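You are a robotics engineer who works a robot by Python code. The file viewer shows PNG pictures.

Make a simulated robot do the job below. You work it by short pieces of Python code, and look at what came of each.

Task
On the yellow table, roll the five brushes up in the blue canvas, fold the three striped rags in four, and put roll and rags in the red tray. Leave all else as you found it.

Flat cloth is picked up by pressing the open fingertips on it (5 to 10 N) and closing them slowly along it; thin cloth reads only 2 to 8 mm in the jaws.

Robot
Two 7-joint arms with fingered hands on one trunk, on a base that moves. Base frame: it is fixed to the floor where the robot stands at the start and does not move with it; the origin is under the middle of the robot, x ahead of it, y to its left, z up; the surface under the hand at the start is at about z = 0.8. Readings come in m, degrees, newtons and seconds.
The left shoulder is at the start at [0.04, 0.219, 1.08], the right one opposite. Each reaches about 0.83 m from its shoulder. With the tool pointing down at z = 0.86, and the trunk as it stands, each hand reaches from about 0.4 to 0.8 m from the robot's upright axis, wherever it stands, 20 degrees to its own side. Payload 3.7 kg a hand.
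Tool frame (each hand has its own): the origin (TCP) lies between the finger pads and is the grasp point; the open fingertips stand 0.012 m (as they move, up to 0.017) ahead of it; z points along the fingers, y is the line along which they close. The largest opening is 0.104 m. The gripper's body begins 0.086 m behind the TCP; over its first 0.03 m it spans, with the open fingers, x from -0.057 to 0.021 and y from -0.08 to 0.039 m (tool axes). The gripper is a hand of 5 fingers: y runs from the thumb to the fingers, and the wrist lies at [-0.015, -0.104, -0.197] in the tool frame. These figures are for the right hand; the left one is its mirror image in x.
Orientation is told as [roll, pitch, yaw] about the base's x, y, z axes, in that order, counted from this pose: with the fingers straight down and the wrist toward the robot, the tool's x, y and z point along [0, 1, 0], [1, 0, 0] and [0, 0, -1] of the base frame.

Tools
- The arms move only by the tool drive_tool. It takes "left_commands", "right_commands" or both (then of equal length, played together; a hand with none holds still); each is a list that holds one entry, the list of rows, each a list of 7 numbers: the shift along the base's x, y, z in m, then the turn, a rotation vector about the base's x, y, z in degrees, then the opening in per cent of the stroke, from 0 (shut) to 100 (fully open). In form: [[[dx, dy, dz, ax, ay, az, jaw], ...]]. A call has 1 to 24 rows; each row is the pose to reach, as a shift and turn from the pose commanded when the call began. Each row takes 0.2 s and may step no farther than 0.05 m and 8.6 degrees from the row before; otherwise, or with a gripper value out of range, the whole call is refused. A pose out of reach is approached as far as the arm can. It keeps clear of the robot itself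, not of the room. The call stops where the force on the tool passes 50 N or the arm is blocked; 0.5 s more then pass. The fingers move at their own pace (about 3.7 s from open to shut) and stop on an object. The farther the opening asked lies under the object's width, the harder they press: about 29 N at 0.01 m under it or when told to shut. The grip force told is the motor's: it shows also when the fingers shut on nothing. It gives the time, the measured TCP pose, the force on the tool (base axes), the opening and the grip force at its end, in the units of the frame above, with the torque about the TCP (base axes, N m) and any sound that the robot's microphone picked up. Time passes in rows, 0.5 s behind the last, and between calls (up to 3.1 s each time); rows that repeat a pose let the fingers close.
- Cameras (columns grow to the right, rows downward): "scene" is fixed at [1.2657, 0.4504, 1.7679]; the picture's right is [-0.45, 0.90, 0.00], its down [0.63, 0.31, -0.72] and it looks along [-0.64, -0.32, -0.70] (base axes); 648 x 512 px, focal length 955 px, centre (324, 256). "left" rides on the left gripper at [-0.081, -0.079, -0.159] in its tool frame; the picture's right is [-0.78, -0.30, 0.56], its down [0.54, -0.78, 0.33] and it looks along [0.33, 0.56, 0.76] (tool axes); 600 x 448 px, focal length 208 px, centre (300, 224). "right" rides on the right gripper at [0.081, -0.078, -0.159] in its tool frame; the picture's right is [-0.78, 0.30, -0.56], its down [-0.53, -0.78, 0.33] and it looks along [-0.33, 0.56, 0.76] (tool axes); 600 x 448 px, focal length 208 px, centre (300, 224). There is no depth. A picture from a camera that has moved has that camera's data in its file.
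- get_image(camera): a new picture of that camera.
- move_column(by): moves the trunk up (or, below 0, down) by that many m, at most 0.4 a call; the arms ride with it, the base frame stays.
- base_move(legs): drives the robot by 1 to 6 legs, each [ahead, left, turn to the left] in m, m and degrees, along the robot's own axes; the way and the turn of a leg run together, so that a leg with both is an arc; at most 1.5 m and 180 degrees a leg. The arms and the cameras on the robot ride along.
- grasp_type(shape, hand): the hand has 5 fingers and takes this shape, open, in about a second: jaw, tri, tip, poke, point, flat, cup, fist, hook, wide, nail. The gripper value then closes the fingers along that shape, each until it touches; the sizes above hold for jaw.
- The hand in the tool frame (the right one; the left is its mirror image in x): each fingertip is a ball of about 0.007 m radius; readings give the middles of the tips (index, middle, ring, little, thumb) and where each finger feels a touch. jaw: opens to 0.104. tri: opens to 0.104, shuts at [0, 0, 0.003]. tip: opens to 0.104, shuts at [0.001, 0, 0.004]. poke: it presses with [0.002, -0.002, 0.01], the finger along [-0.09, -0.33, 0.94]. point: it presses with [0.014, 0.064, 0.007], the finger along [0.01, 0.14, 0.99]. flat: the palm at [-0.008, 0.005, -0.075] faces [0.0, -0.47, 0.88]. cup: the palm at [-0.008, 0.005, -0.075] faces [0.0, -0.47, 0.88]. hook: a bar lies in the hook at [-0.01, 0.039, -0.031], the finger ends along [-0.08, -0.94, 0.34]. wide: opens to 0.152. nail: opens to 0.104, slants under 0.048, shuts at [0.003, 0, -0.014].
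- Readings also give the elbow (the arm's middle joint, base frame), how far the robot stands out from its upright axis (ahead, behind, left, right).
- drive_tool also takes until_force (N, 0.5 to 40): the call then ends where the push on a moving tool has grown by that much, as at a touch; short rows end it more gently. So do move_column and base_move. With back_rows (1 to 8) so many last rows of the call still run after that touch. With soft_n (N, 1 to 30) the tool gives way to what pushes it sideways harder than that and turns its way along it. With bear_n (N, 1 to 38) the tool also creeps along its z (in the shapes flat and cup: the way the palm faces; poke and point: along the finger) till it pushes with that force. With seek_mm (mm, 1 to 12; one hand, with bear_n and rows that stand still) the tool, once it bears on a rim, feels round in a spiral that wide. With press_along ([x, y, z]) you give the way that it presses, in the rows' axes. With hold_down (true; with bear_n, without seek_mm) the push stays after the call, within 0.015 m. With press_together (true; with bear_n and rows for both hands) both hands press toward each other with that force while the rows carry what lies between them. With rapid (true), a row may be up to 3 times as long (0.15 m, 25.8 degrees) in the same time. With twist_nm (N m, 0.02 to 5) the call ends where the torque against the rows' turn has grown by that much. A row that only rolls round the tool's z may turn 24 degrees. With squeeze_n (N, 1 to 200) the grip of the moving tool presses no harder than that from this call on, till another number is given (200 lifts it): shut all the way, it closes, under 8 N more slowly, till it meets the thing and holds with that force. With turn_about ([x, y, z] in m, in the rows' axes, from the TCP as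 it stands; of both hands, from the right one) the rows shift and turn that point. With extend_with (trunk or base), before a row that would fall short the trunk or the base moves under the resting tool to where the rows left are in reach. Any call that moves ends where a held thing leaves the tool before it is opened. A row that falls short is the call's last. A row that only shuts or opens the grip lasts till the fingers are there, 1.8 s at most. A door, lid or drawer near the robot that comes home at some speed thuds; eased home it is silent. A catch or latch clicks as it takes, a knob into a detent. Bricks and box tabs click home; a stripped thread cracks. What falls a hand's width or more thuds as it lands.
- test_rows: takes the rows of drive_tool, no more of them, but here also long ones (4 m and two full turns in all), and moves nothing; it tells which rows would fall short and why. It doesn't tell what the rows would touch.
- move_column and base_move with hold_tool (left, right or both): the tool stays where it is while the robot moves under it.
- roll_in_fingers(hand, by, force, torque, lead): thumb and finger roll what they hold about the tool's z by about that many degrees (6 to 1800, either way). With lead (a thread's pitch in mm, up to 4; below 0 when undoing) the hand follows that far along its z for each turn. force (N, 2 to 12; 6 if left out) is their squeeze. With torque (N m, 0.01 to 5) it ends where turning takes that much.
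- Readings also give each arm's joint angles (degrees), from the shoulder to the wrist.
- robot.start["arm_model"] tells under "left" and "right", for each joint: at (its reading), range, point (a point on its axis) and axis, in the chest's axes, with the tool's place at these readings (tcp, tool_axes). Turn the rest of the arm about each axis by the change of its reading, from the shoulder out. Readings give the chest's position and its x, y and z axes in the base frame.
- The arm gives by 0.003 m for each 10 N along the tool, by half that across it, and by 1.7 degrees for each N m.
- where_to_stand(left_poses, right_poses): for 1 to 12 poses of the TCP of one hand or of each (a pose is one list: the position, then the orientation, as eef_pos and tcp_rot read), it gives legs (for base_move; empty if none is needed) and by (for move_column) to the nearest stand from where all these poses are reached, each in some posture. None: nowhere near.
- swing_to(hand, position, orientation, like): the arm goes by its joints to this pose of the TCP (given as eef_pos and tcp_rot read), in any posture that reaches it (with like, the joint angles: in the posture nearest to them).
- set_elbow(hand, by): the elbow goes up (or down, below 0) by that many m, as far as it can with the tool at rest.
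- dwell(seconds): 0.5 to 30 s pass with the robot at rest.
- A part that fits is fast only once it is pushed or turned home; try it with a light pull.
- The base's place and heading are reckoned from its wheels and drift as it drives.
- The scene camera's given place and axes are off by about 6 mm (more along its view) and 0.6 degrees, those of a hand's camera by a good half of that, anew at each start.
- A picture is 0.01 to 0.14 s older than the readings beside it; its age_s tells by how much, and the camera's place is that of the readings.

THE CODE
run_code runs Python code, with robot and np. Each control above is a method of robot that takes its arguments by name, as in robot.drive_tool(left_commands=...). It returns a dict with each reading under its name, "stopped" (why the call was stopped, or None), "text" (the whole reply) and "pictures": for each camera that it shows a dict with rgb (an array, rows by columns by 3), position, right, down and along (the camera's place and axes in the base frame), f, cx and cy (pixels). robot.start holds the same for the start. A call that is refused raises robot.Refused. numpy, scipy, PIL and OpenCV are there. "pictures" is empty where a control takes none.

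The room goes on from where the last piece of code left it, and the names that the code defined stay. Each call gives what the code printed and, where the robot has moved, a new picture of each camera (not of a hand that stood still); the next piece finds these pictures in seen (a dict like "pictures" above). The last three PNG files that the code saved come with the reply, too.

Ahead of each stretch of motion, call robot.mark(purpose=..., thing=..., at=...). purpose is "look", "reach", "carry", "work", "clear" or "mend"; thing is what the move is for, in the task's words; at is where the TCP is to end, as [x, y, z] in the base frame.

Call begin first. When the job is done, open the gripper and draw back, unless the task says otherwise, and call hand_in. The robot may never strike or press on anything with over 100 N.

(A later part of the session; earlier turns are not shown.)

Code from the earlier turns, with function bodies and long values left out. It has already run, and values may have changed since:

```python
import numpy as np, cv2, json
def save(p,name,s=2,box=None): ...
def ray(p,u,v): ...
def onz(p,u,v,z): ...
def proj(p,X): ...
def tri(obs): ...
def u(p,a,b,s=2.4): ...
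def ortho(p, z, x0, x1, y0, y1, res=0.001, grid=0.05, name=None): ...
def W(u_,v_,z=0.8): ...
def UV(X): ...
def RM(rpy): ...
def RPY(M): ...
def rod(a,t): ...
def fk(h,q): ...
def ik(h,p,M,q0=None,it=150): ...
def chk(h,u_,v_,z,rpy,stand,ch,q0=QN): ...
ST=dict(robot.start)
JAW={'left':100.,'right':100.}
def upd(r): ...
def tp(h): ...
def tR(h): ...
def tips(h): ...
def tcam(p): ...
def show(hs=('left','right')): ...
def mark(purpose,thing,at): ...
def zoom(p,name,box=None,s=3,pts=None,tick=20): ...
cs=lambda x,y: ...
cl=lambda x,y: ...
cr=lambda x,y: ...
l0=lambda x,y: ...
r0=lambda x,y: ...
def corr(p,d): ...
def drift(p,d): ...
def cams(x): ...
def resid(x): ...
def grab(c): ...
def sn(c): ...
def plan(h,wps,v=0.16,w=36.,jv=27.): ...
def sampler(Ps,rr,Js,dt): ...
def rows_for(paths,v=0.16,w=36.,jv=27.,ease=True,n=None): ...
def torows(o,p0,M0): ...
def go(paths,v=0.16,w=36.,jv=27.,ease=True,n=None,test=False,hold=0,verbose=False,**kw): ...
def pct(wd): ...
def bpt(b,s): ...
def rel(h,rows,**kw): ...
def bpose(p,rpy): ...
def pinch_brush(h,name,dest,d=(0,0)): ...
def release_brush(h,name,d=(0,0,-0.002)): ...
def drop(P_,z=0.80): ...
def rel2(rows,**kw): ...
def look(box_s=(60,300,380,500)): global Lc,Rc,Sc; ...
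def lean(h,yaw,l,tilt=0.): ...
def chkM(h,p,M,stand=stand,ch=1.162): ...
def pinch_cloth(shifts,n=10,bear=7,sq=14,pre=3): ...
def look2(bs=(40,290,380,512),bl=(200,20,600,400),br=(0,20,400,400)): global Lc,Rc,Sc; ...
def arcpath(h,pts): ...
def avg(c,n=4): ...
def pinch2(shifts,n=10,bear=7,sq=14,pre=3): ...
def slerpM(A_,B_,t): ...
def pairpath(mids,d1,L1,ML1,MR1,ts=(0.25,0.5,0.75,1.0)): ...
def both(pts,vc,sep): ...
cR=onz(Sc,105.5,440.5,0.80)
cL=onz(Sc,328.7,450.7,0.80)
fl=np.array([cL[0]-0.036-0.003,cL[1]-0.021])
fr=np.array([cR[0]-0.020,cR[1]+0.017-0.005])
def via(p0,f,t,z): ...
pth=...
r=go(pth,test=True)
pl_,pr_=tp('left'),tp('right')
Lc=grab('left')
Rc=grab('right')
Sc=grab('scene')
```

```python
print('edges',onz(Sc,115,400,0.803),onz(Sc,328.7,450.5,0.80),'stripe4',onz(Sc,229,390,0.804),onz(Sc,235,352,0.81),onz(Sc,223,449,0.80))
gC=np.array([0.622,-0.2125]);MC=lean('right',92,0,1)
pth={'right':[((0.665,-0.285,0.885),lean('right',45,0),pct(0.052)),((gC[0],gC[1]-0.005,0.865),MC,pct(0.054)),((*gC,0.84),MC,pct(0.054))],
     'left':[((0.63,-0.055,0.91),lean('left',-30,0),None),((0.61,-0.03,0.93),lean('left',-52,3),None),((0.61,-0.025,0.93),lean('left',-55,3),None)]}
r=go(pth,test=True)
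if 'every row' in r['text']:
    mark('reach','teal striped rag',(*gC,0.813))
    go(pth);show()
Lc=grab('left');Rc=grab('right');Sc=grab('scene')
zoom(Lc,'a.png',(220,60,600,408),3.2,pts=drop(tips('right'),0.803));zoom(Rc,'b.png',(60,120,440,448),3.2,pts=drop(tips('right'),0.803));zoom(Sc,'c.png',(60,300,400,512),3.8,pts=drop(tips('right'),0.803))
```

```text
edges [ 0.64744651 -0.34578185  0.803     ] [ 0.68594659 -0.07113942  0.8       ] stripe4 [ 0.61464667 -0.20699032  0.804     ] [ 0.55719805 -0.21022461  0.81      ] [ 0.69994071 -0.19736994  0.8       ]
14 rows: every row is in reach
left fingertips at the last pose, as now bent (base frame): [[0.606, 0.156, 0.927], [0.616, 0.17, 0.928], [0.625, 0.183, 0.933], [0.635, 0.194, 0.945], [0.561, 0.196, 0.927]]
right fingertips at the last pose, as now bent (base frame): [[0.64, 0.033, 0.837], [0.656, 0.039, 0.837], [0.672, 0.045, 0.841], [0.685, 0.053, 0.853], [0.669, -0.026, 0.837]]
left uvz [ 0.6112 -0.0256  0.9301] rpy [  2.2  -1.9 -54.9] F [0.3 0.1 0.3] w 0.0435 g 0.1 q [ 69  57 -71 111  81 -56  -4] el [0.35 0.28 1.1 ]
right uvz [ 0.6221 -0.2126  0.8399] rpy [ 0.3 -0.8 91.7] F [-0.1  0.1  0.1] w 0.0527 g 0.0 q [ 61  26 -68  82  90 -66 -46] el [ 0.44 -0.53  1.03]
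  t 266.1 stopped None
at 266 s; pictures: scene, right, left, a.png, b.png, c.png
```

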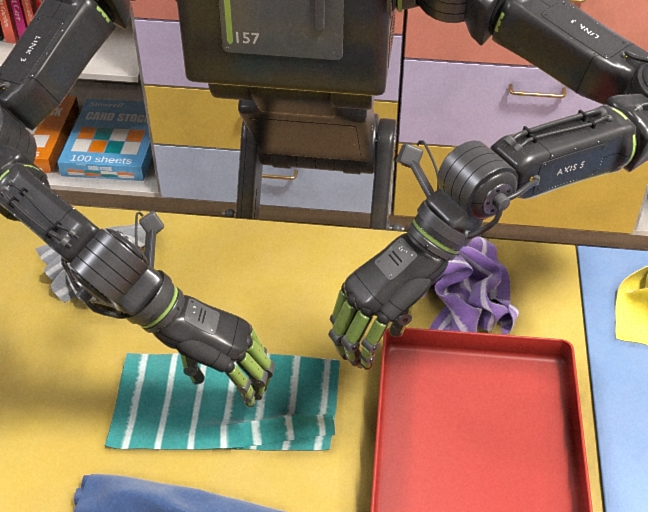

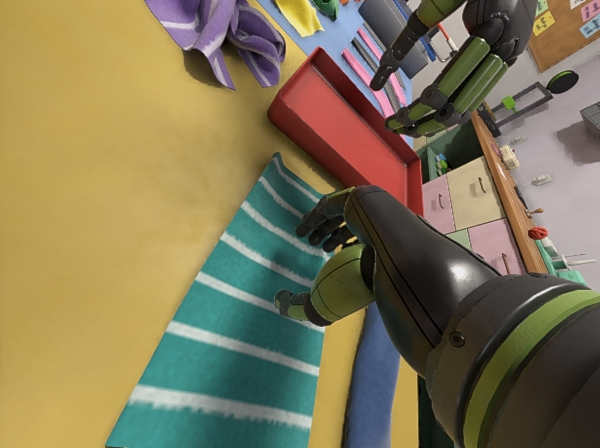

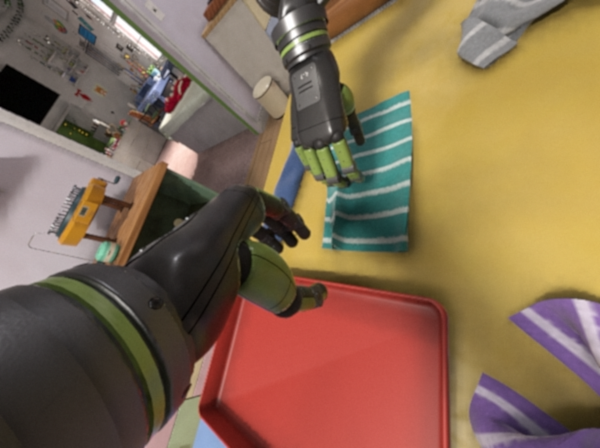

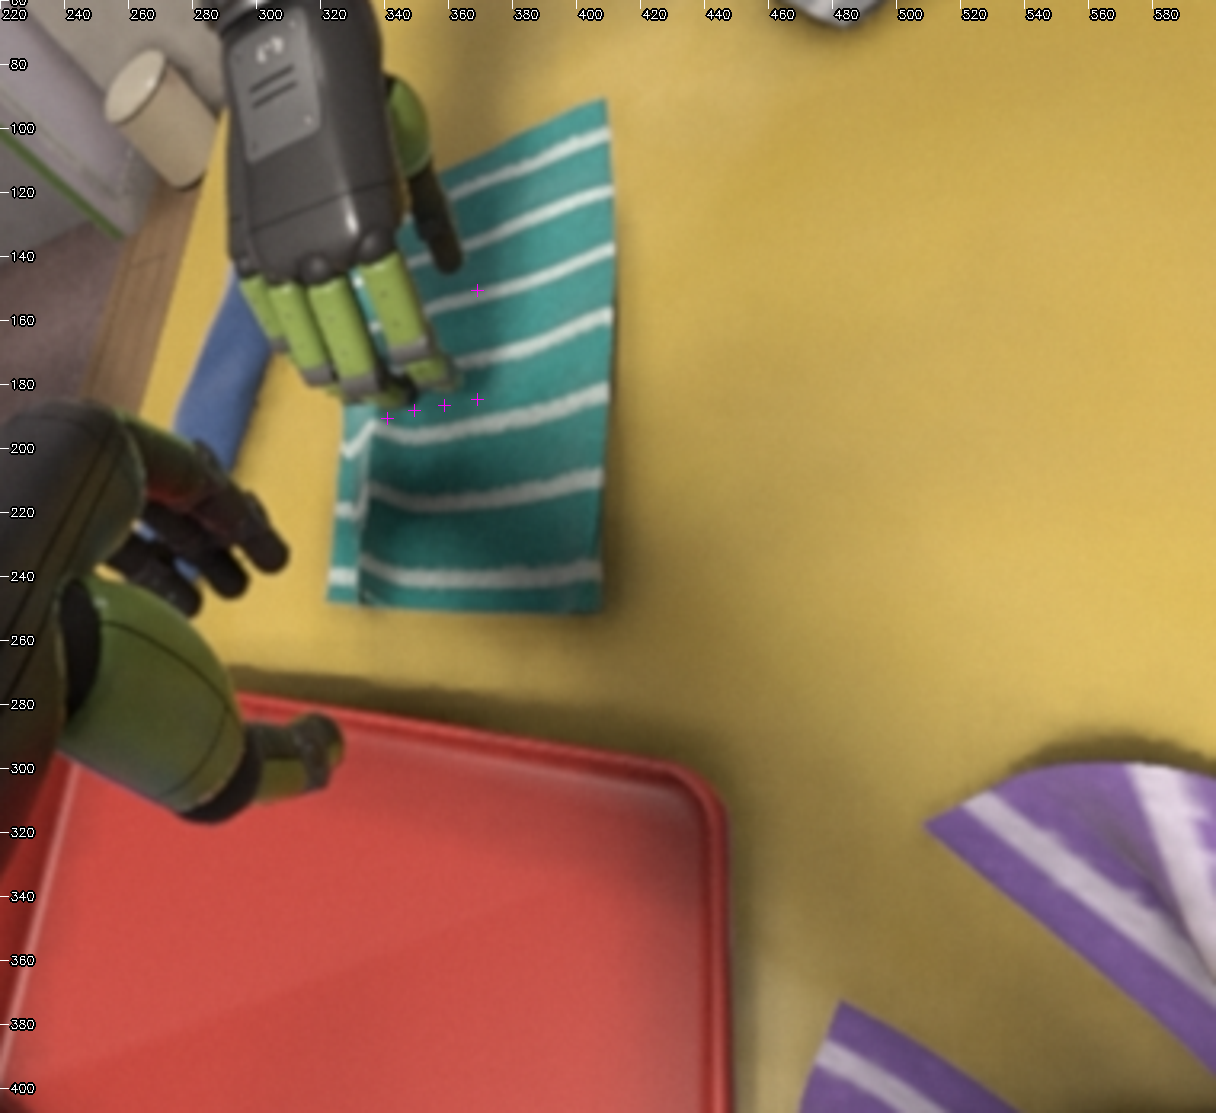

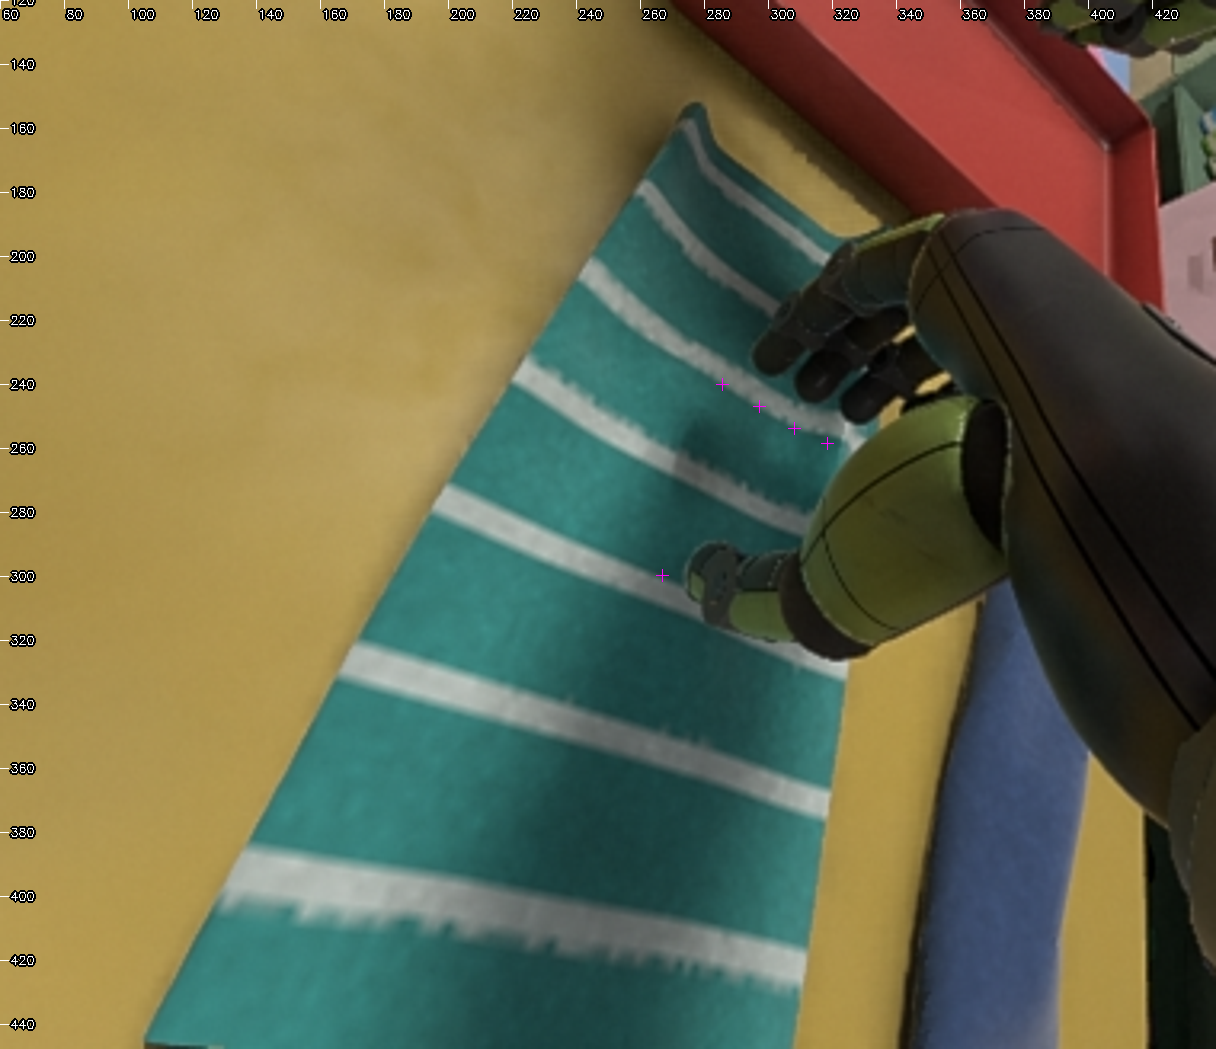

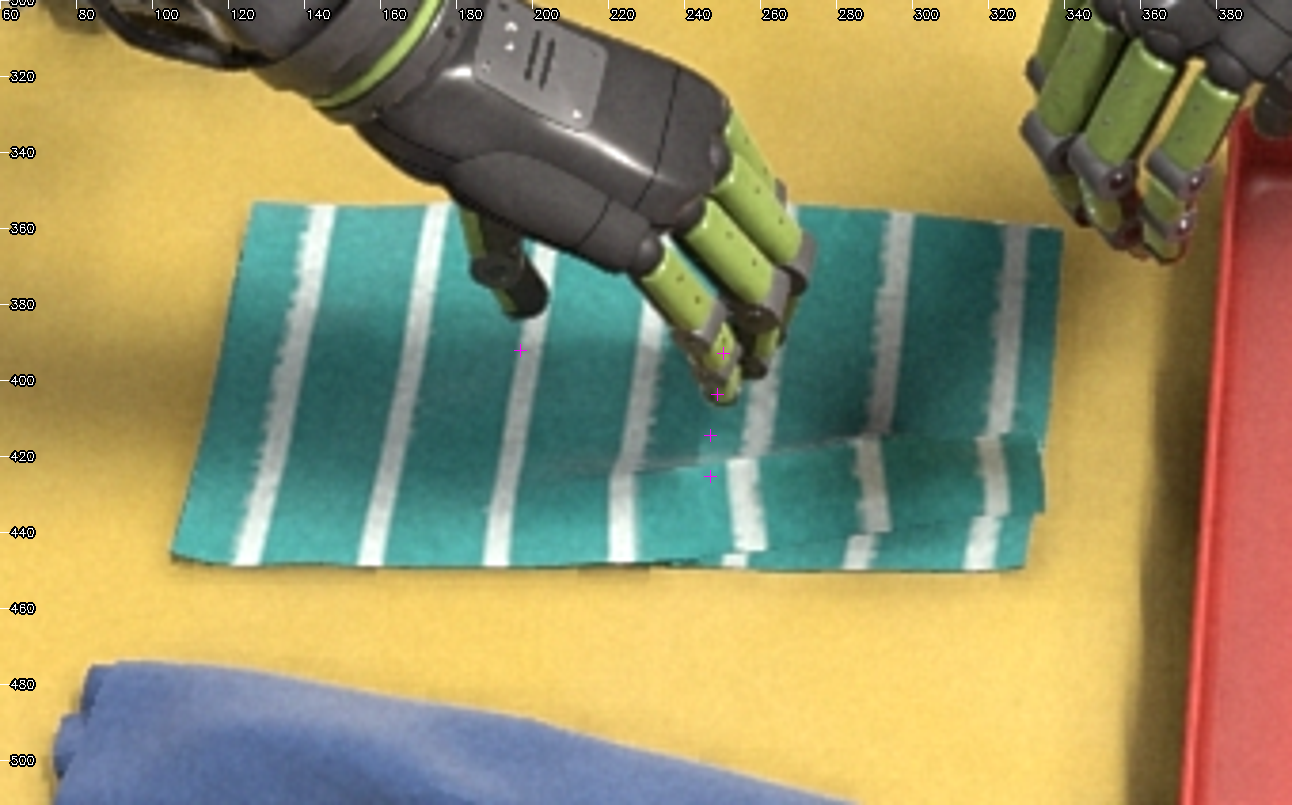

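```python
gC=np.array([0.620,-0.2155])
go({'right':[((*gC,0.8135),MC,None)]},v=0.06);show('right')
r=pinch2({'right':(0,0)},n=15,bear=8,sq=14)
Lc=grab('left');zoom(Lc,'a.png',(280,80,460,260),6.5)
if ST['right_width']>0.002:
    mark('work','teal striped rag',(*gC,0.95))
    p0=tp('right');go({'right':[((p0[0],p0[1],0.84),None,None)]},v=0.04);show('right')
Rc=grab('right');Sc=grab('scene')
zoom(Rc,'b.png',(100,120,440,448),3.4);zoom(Sc,'c.png',(90,320,370,480),4.6)
```

```text
right uvz [ 0.6201 -0.2156  0.8133] rpy [ 0.  -1.2 92.3] F [ 0.1 -0.3  0.2] w 0.0527 g 0.0 q [ 58  26 -69  80  90 -64 -50] el [ 0.43 -0.53  1.01]
  t 267.2 stopped None
right uvz [ 0.6212 -0.2139  0.8091] rpy [-0.3 -1.5 92.1] F [-0.2  0.4  8.9] w 0.01 g 14.3 q [ 58  26 -68  80  89 -64 -51] el [ 0.43 -0.53  1.01]
  t 272.7 stopped None
right [[0.0063, 0.0108, 0.0027], [-0.0104, 0.0111, 0.0014], [0.0014, -0.0021, -0.0001]]
right uvz [ 0.62   -0.2151  0.8347] rpy [-0.1 -1.1 92.2] F [0.1 0.2 0. ] w 0.0095 g 13.8 q [ 60  26 -68  82  90 -66 -48] el [ 0.43 -0.54  1.02]
  t 274.2 stopped None
at 274 s; pictures: scene, right, a.png, b.png, c.png
```

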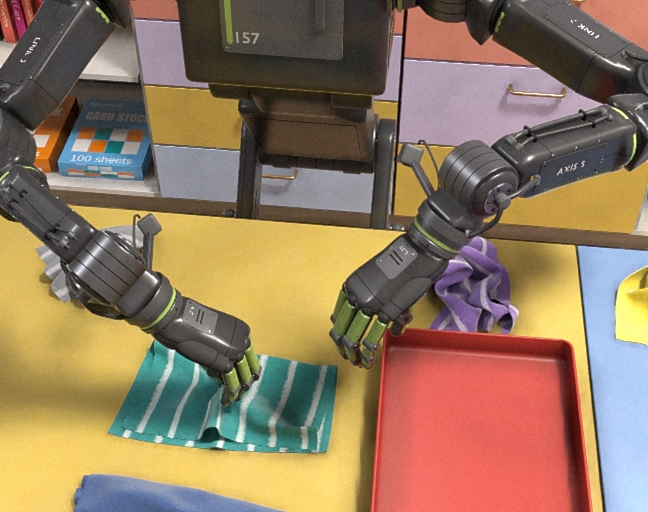

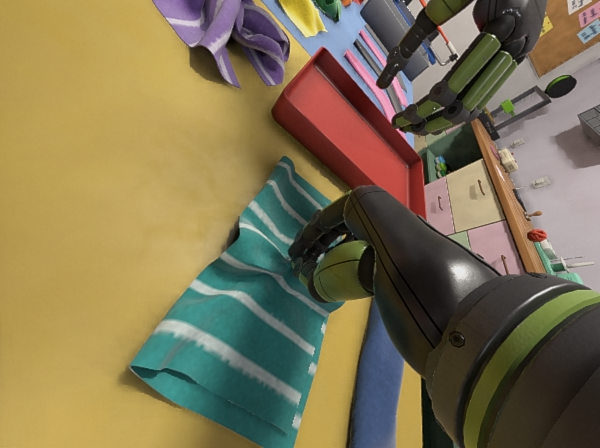

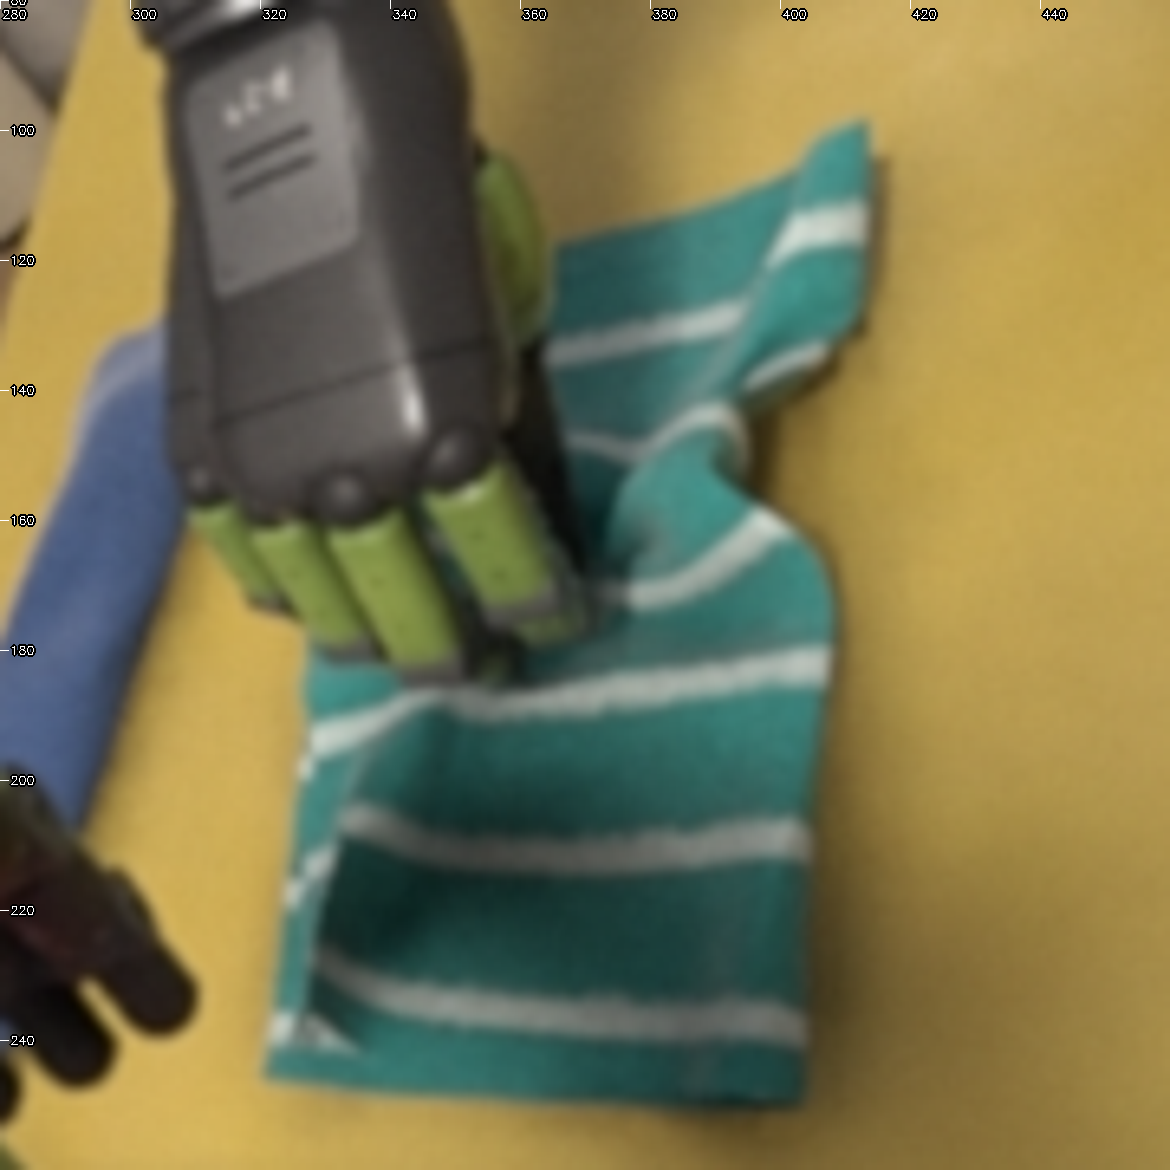

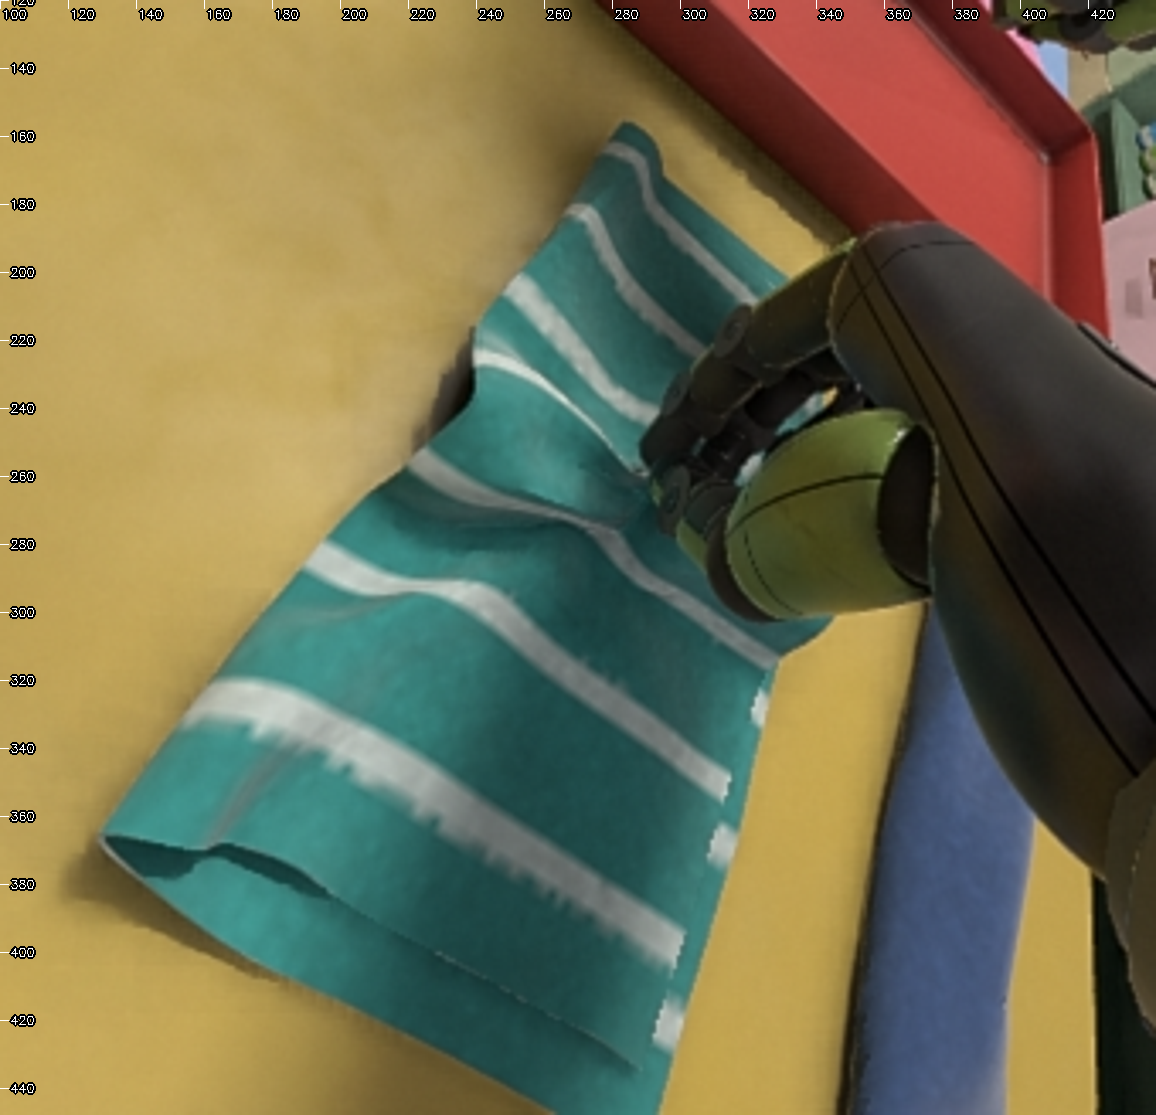

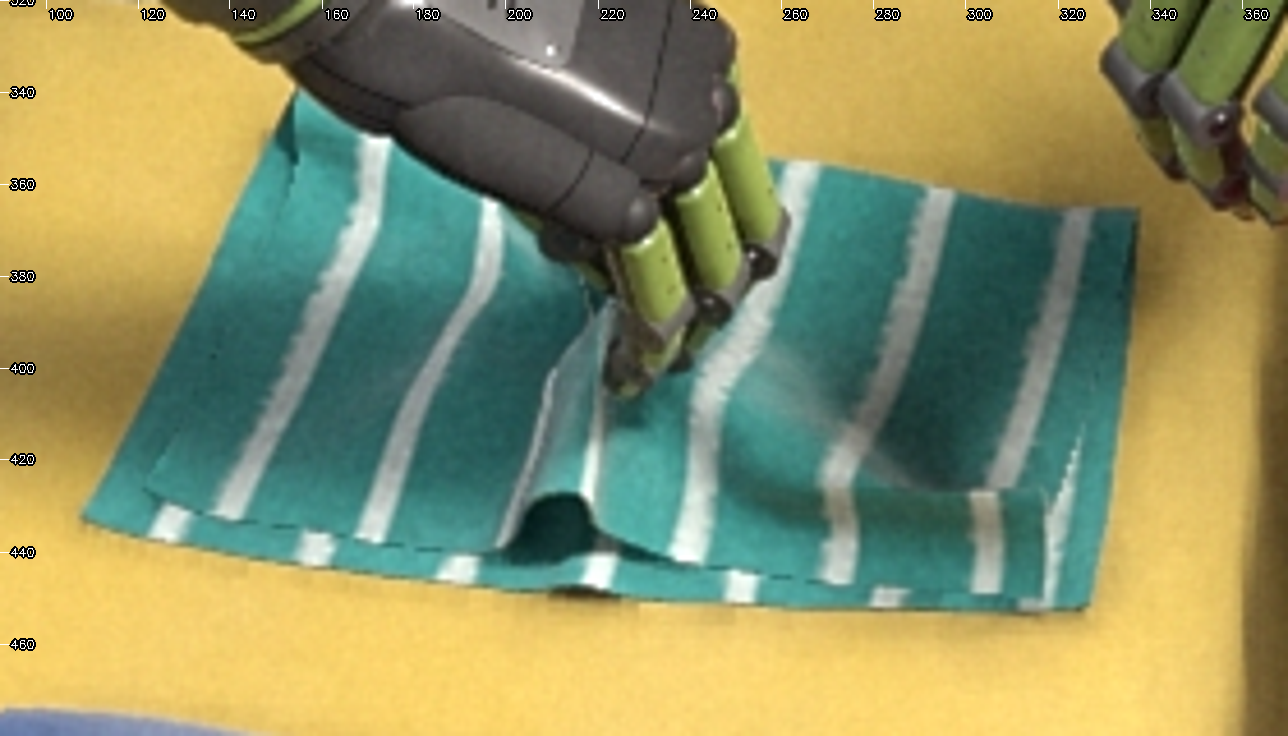

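```python
mark('mend','teal striped rag',(0.62,-0.212,0.81))
go({'right':[((0.6205,-0.2150,0.8115),MC,None)]},v=0.05)
n=14;jf=pct(0.047)
r=rel('right',[(0,0,0,0)]*2+[(0,0.003*k/n,0,pct(0.008)+(jf-pct(0.008))*k/n) for k in range(1,n+1)],bear_n=5);show('right')
print(r['text'][-400:])
Rc=grab('right');Sc=grab('scene');Lc=grab('left')
zoom(Lc,'a.png',(280,80,460,260),6.5);zoom(Rc,'b.png',(100,120,440,448),3.4);zoom(Sc,'c.png',(90,320,370,480),4.6)
```

```text
right uvz [ 0.6211 -0.2113  0.8107] rpy [-0.2 -0.9 92.2] F [-0.   1.4  4.3] w 0.0478 g 0.0 q [ 58  25 -68  80  88 -64 -50] el [ 0.43 -0.53  1.01]
  t 279.6 stopped None
25.0, -68.0, 79.6, 88.3, -64.4, -49.8]
right_elbow: [0.5811, -0.356, 1.0109]
right joints allow a turn about the tool's z of: [140.0, -120.0]
trunk travel left (down, up): [-0.398, 0.073]
robot x, y, heading: [0.1957, -0.1365, 19.2]
stands out: [0.55, 0.34, 0.55, 0.41]
chest position: [0.194, -0.1339, 1.1611]
chest axes: [[0.9435, 0.3314, -0.002], [-0.3314, 0.9435, -0.0011], [0.0015, 0.0017, 1.0]]
at 280 s; pictures: scene, right, a.png, b.png, c.png
```

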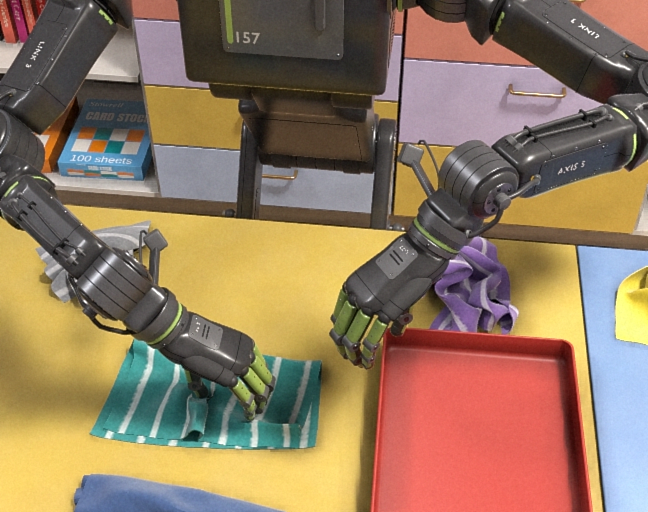

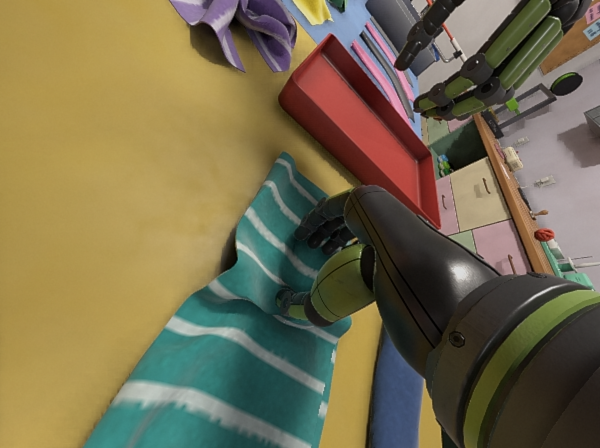

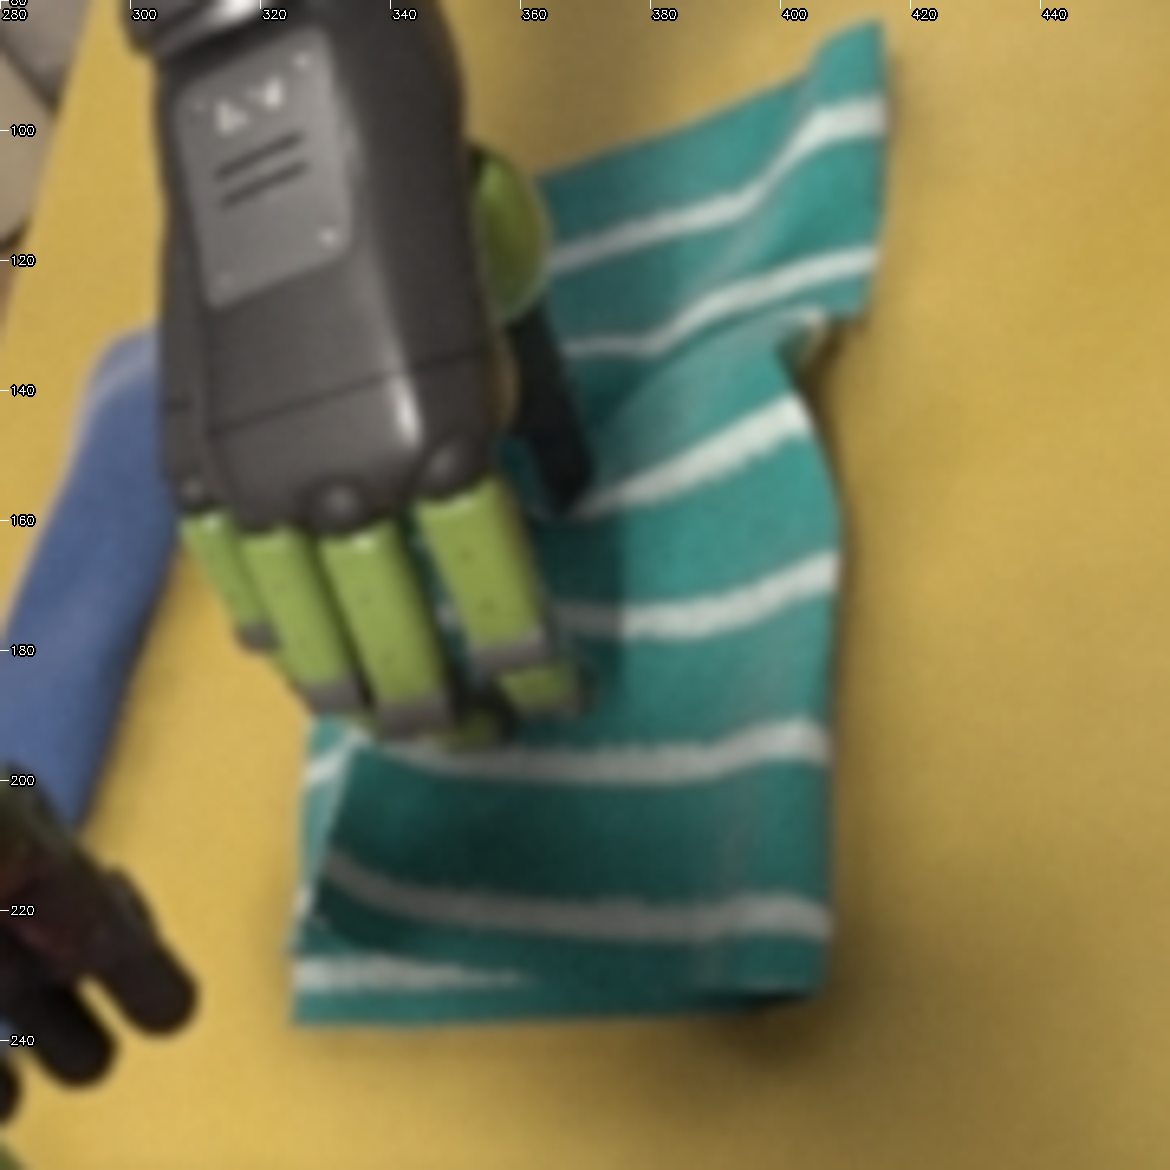

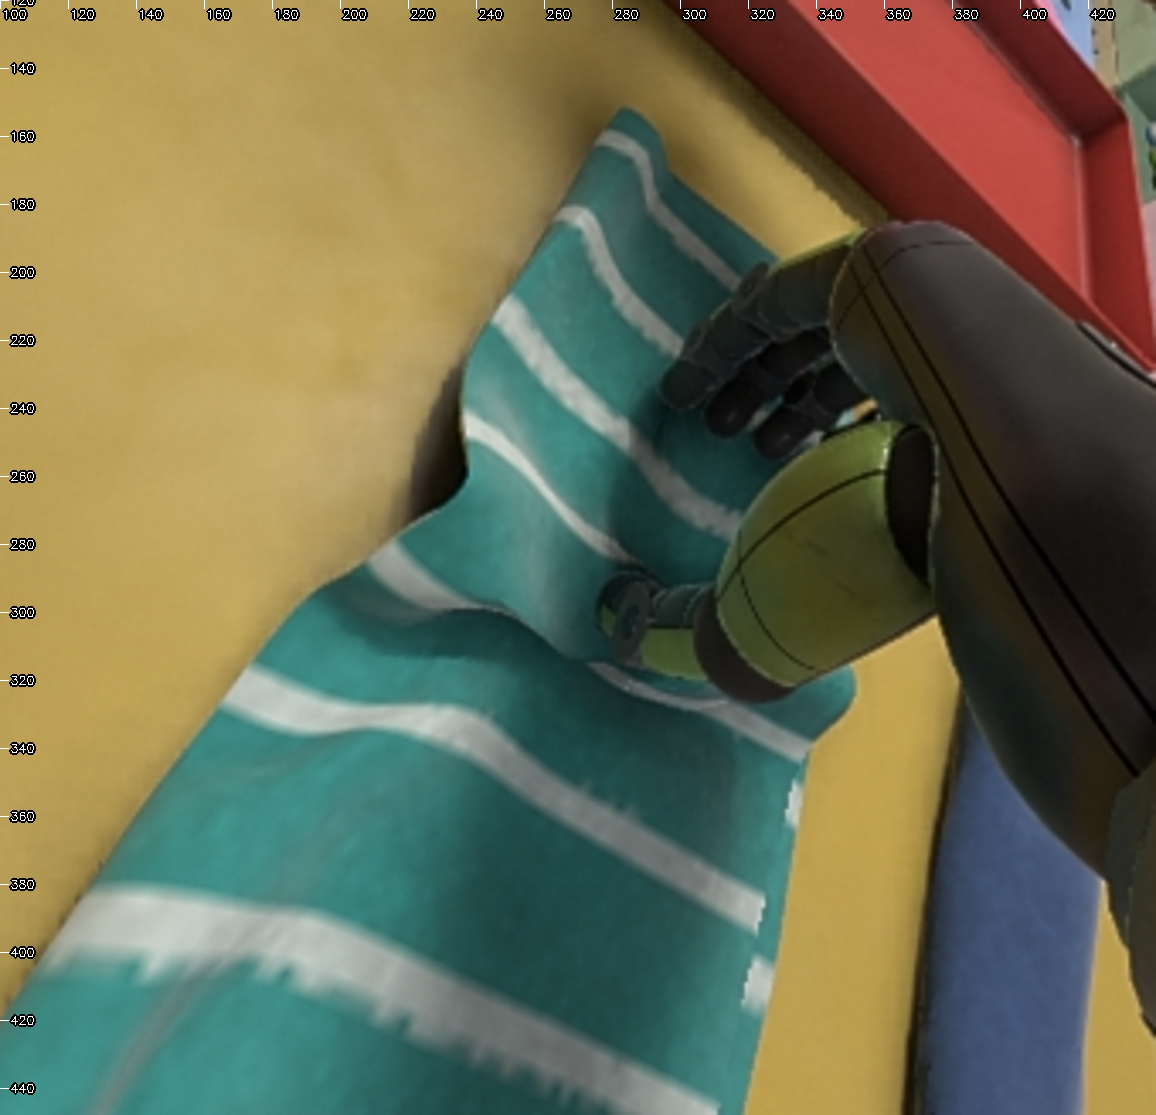

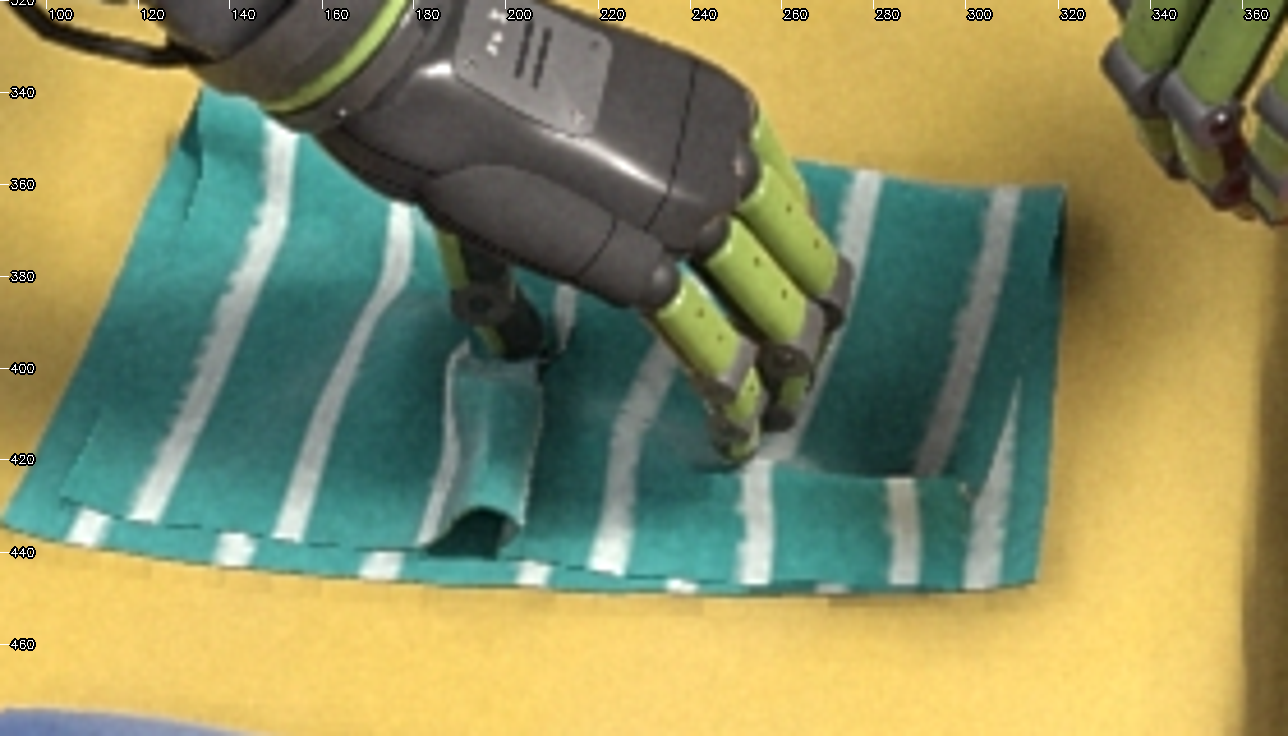

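```python
print(onz(Sc,187,400,0.805),onz(Sc,207,400,0.805), onz(Sc,109,400,0.80),onz(Sc,319,400,0.8))
gS=np.array([0.626,-0.2425]);MS=lean('right',92,0,1)
mark('mend','teal striped rag',(*gS,0.81))
go({'right':[((0.622,-0.214,0.832),MS,None),((0.625,-0.236,0.838),MS,None),((*gS,0.828),MS,None),((*gS,0.8125),MS,None)]},v=0.07)
n=7;j0=JAW['right'];jf=j0+pct(0.020)
r=rel('right',[(0,0,0,j0)]*3+[(0,0,0,j0+(jf-j0)*k/n) for k in range(1,n+1)],bear_n=7);show('right')
print(np.array(ST['right_fingertips']).round(4).tolist())
Rc=grab('right');Sc=grab('scene');Lc=grab('left')
zoom(Lc,'a.png',(280,60,460,260),6);zoom(Rc,'b.png',(100,120,440,448),3.4);zoom(Sc,'c.png',(70,320,350,480),4.6)
```

```text
[ 0.63747142 -0.25573532  0.805     ] [ 0.63430079 -0.23093161  0.805     ] [ 0.6462412  -0.35437011  0.8       ] [ 0.61277858 -0.09259275  0.8       ]
right uvz [ 0.6258 -0.2416  0.8107] rpy [-0.1 -0.8 91.8] F [-0.   2.   6.3] w 0.0697 g 2.3 q [ 57  28 -66  80  90 -66 -53] el [ 0.42 -0.54  1.01]
  t 284.2 stopped None
[[0.0067, 0.0398, 0.0042], [-0.0115, 0.0408, 0.0044], [-0.0277, 0.0418, -0.0001], [-0.0409, 0.0387, -0.0116], [-0.0005, -0.0445, 0.0031]]
at 284 s; pictures: scene, right, a.png, b.png, c.png
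```

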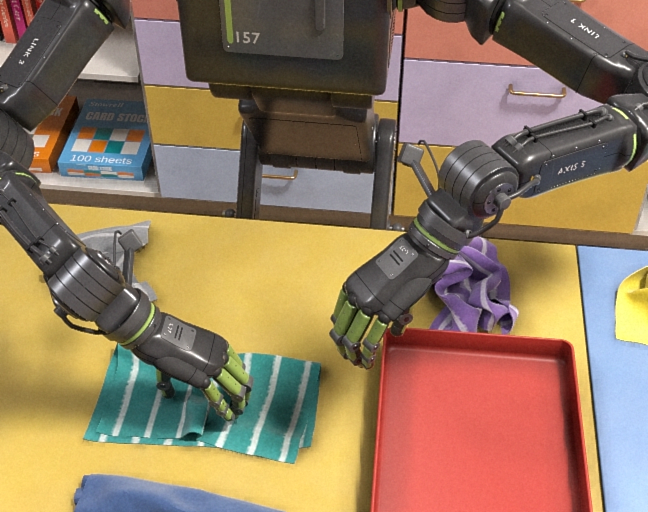

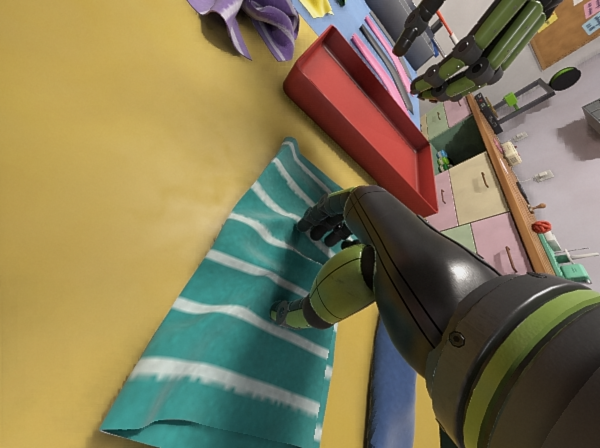

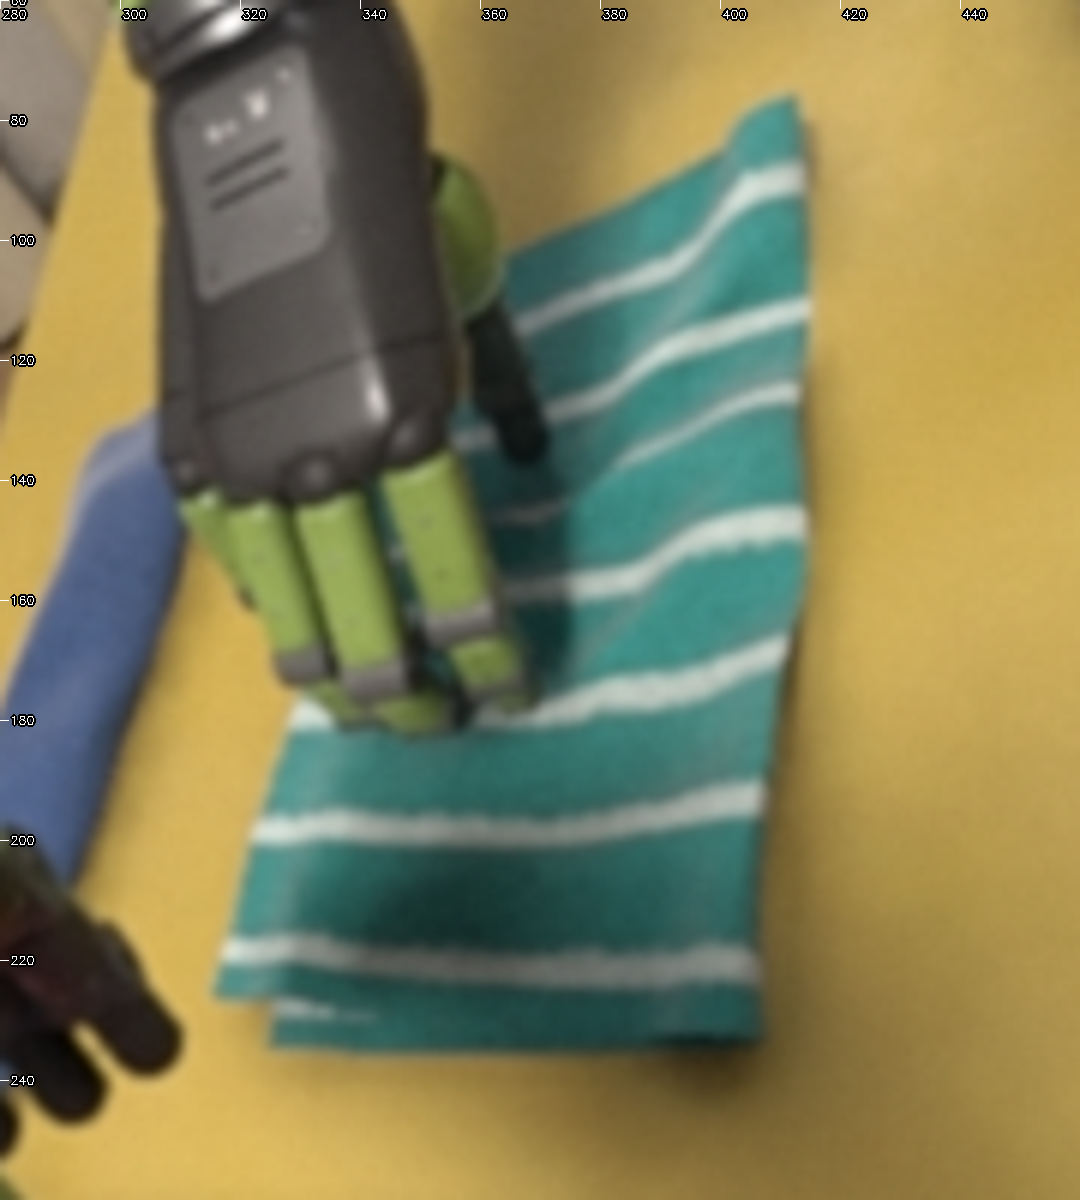

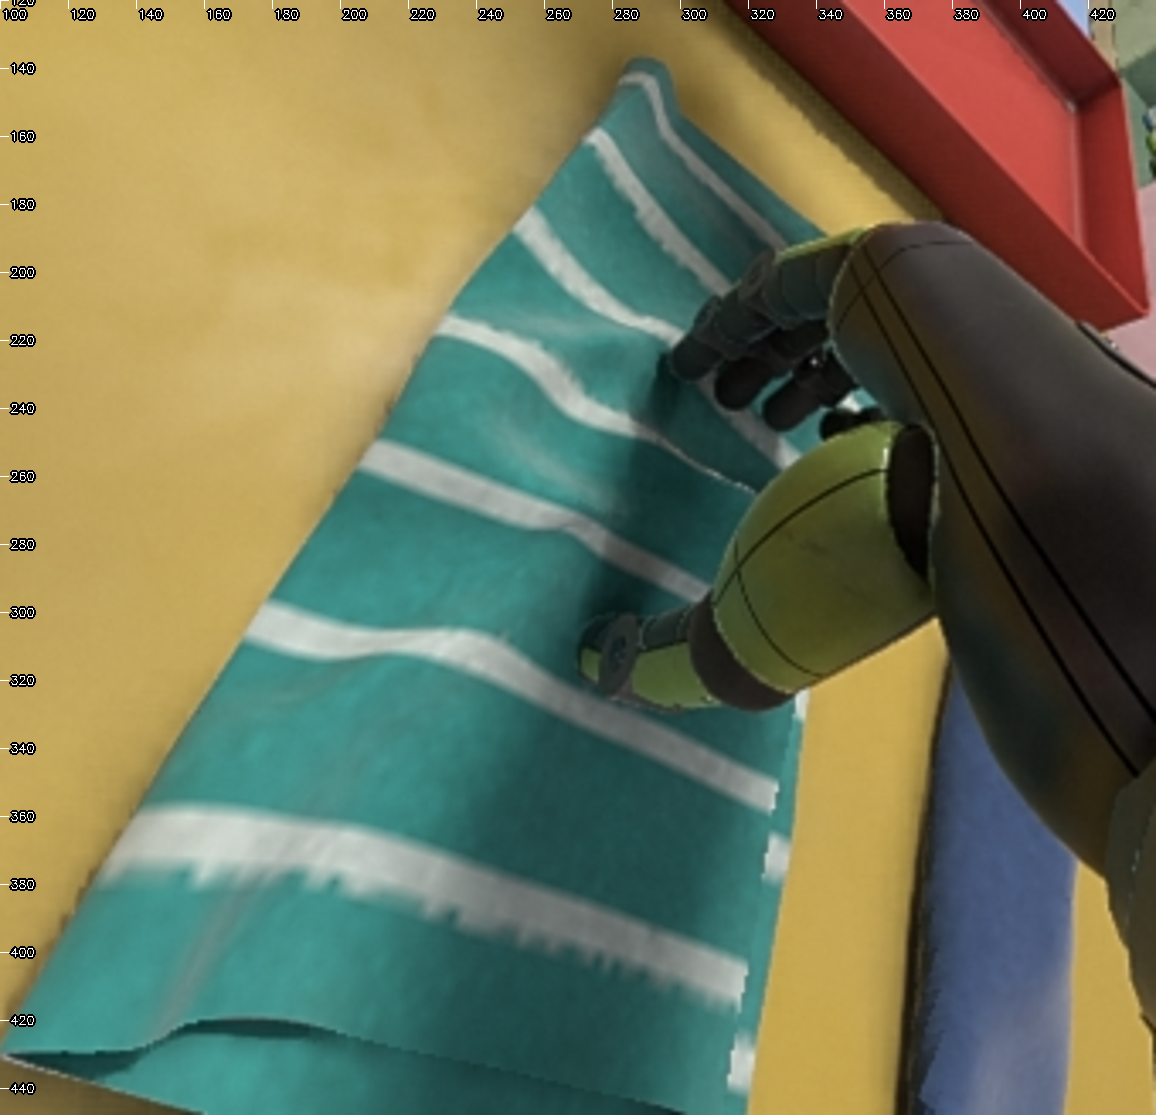

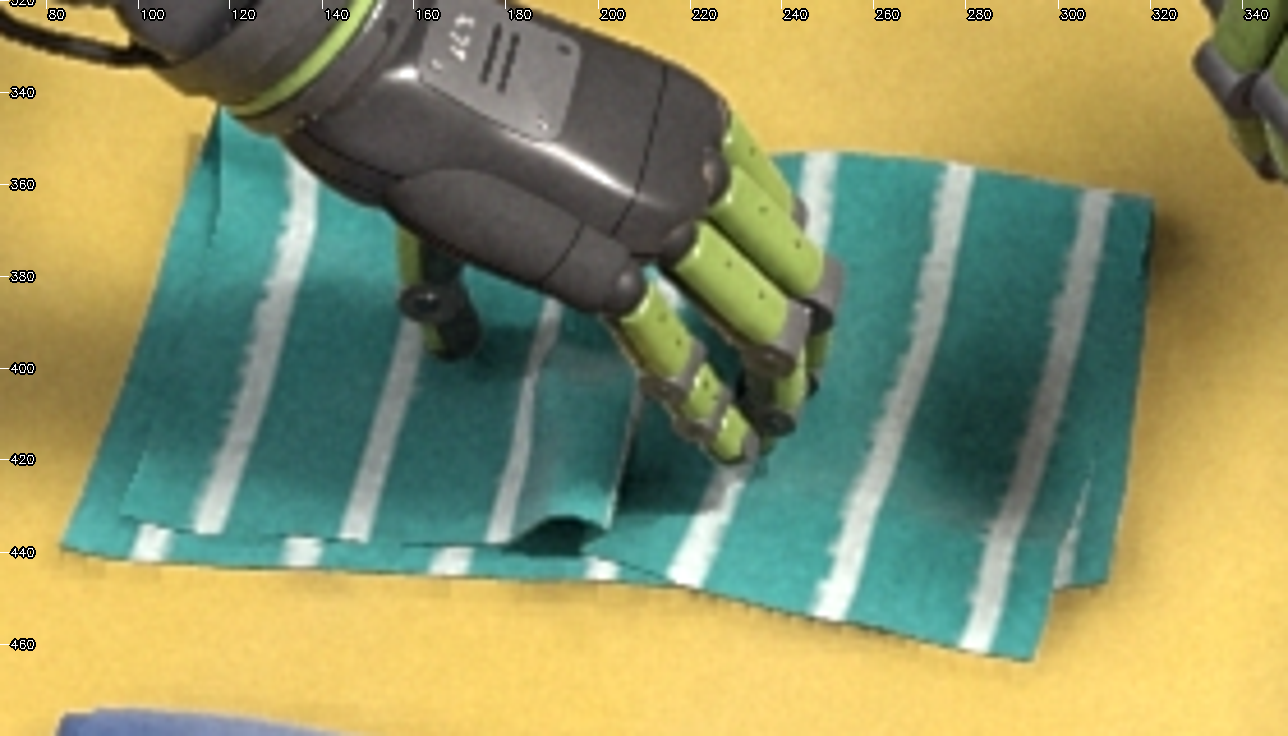

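```python
print(onz(Sc,192,438,0.803))
gS=np.array([0.668,-0.2465]);MS=lean('right',92,0,1.5)
go({'right':[((0.630,-0.242,0.828),MS,None),((0.660,-0.246,0.833),MS,pct(0.06)),((*gS,0.824),MS,pct(0.058)),((*gS,0.8120),MS,pct(0.058))]},v=0.07)
n=8;j0=JAW['right'];jf=j0+pct(0.024)
r=rel('right',[(0,0,0,j0)]*3+[(0,0,0,j0+(jf-j0)*k/n) for k in range(1,n+1)],bear_n=7);show('right')
Rc=grab('right');Sc=grab('scene');Lc=grab('left')
zoom(Lc,'a.png',(280,60,460,260),6);zoom(Rc,'b.png',(60,120,400,448),3.4);zoom(Sc,'c.png',(70,320,350,480),4.6)
```

```text
[ 0.69115922 -0.23714478  0.803     ]
right uvz [ 0.6689 -0.2466  0.8106] rpy [-0.1 -1.4 91.9] F [0.3 1.5 7.1] w 0.0842 g 0.0 q [ 60  23 -64  66  93 -69 -62] el [ 0.44 -0.52  1.02]
  t 288.9 stopped None
at 289 s; pictures: scene, right, a.png, b.png, c.png
```

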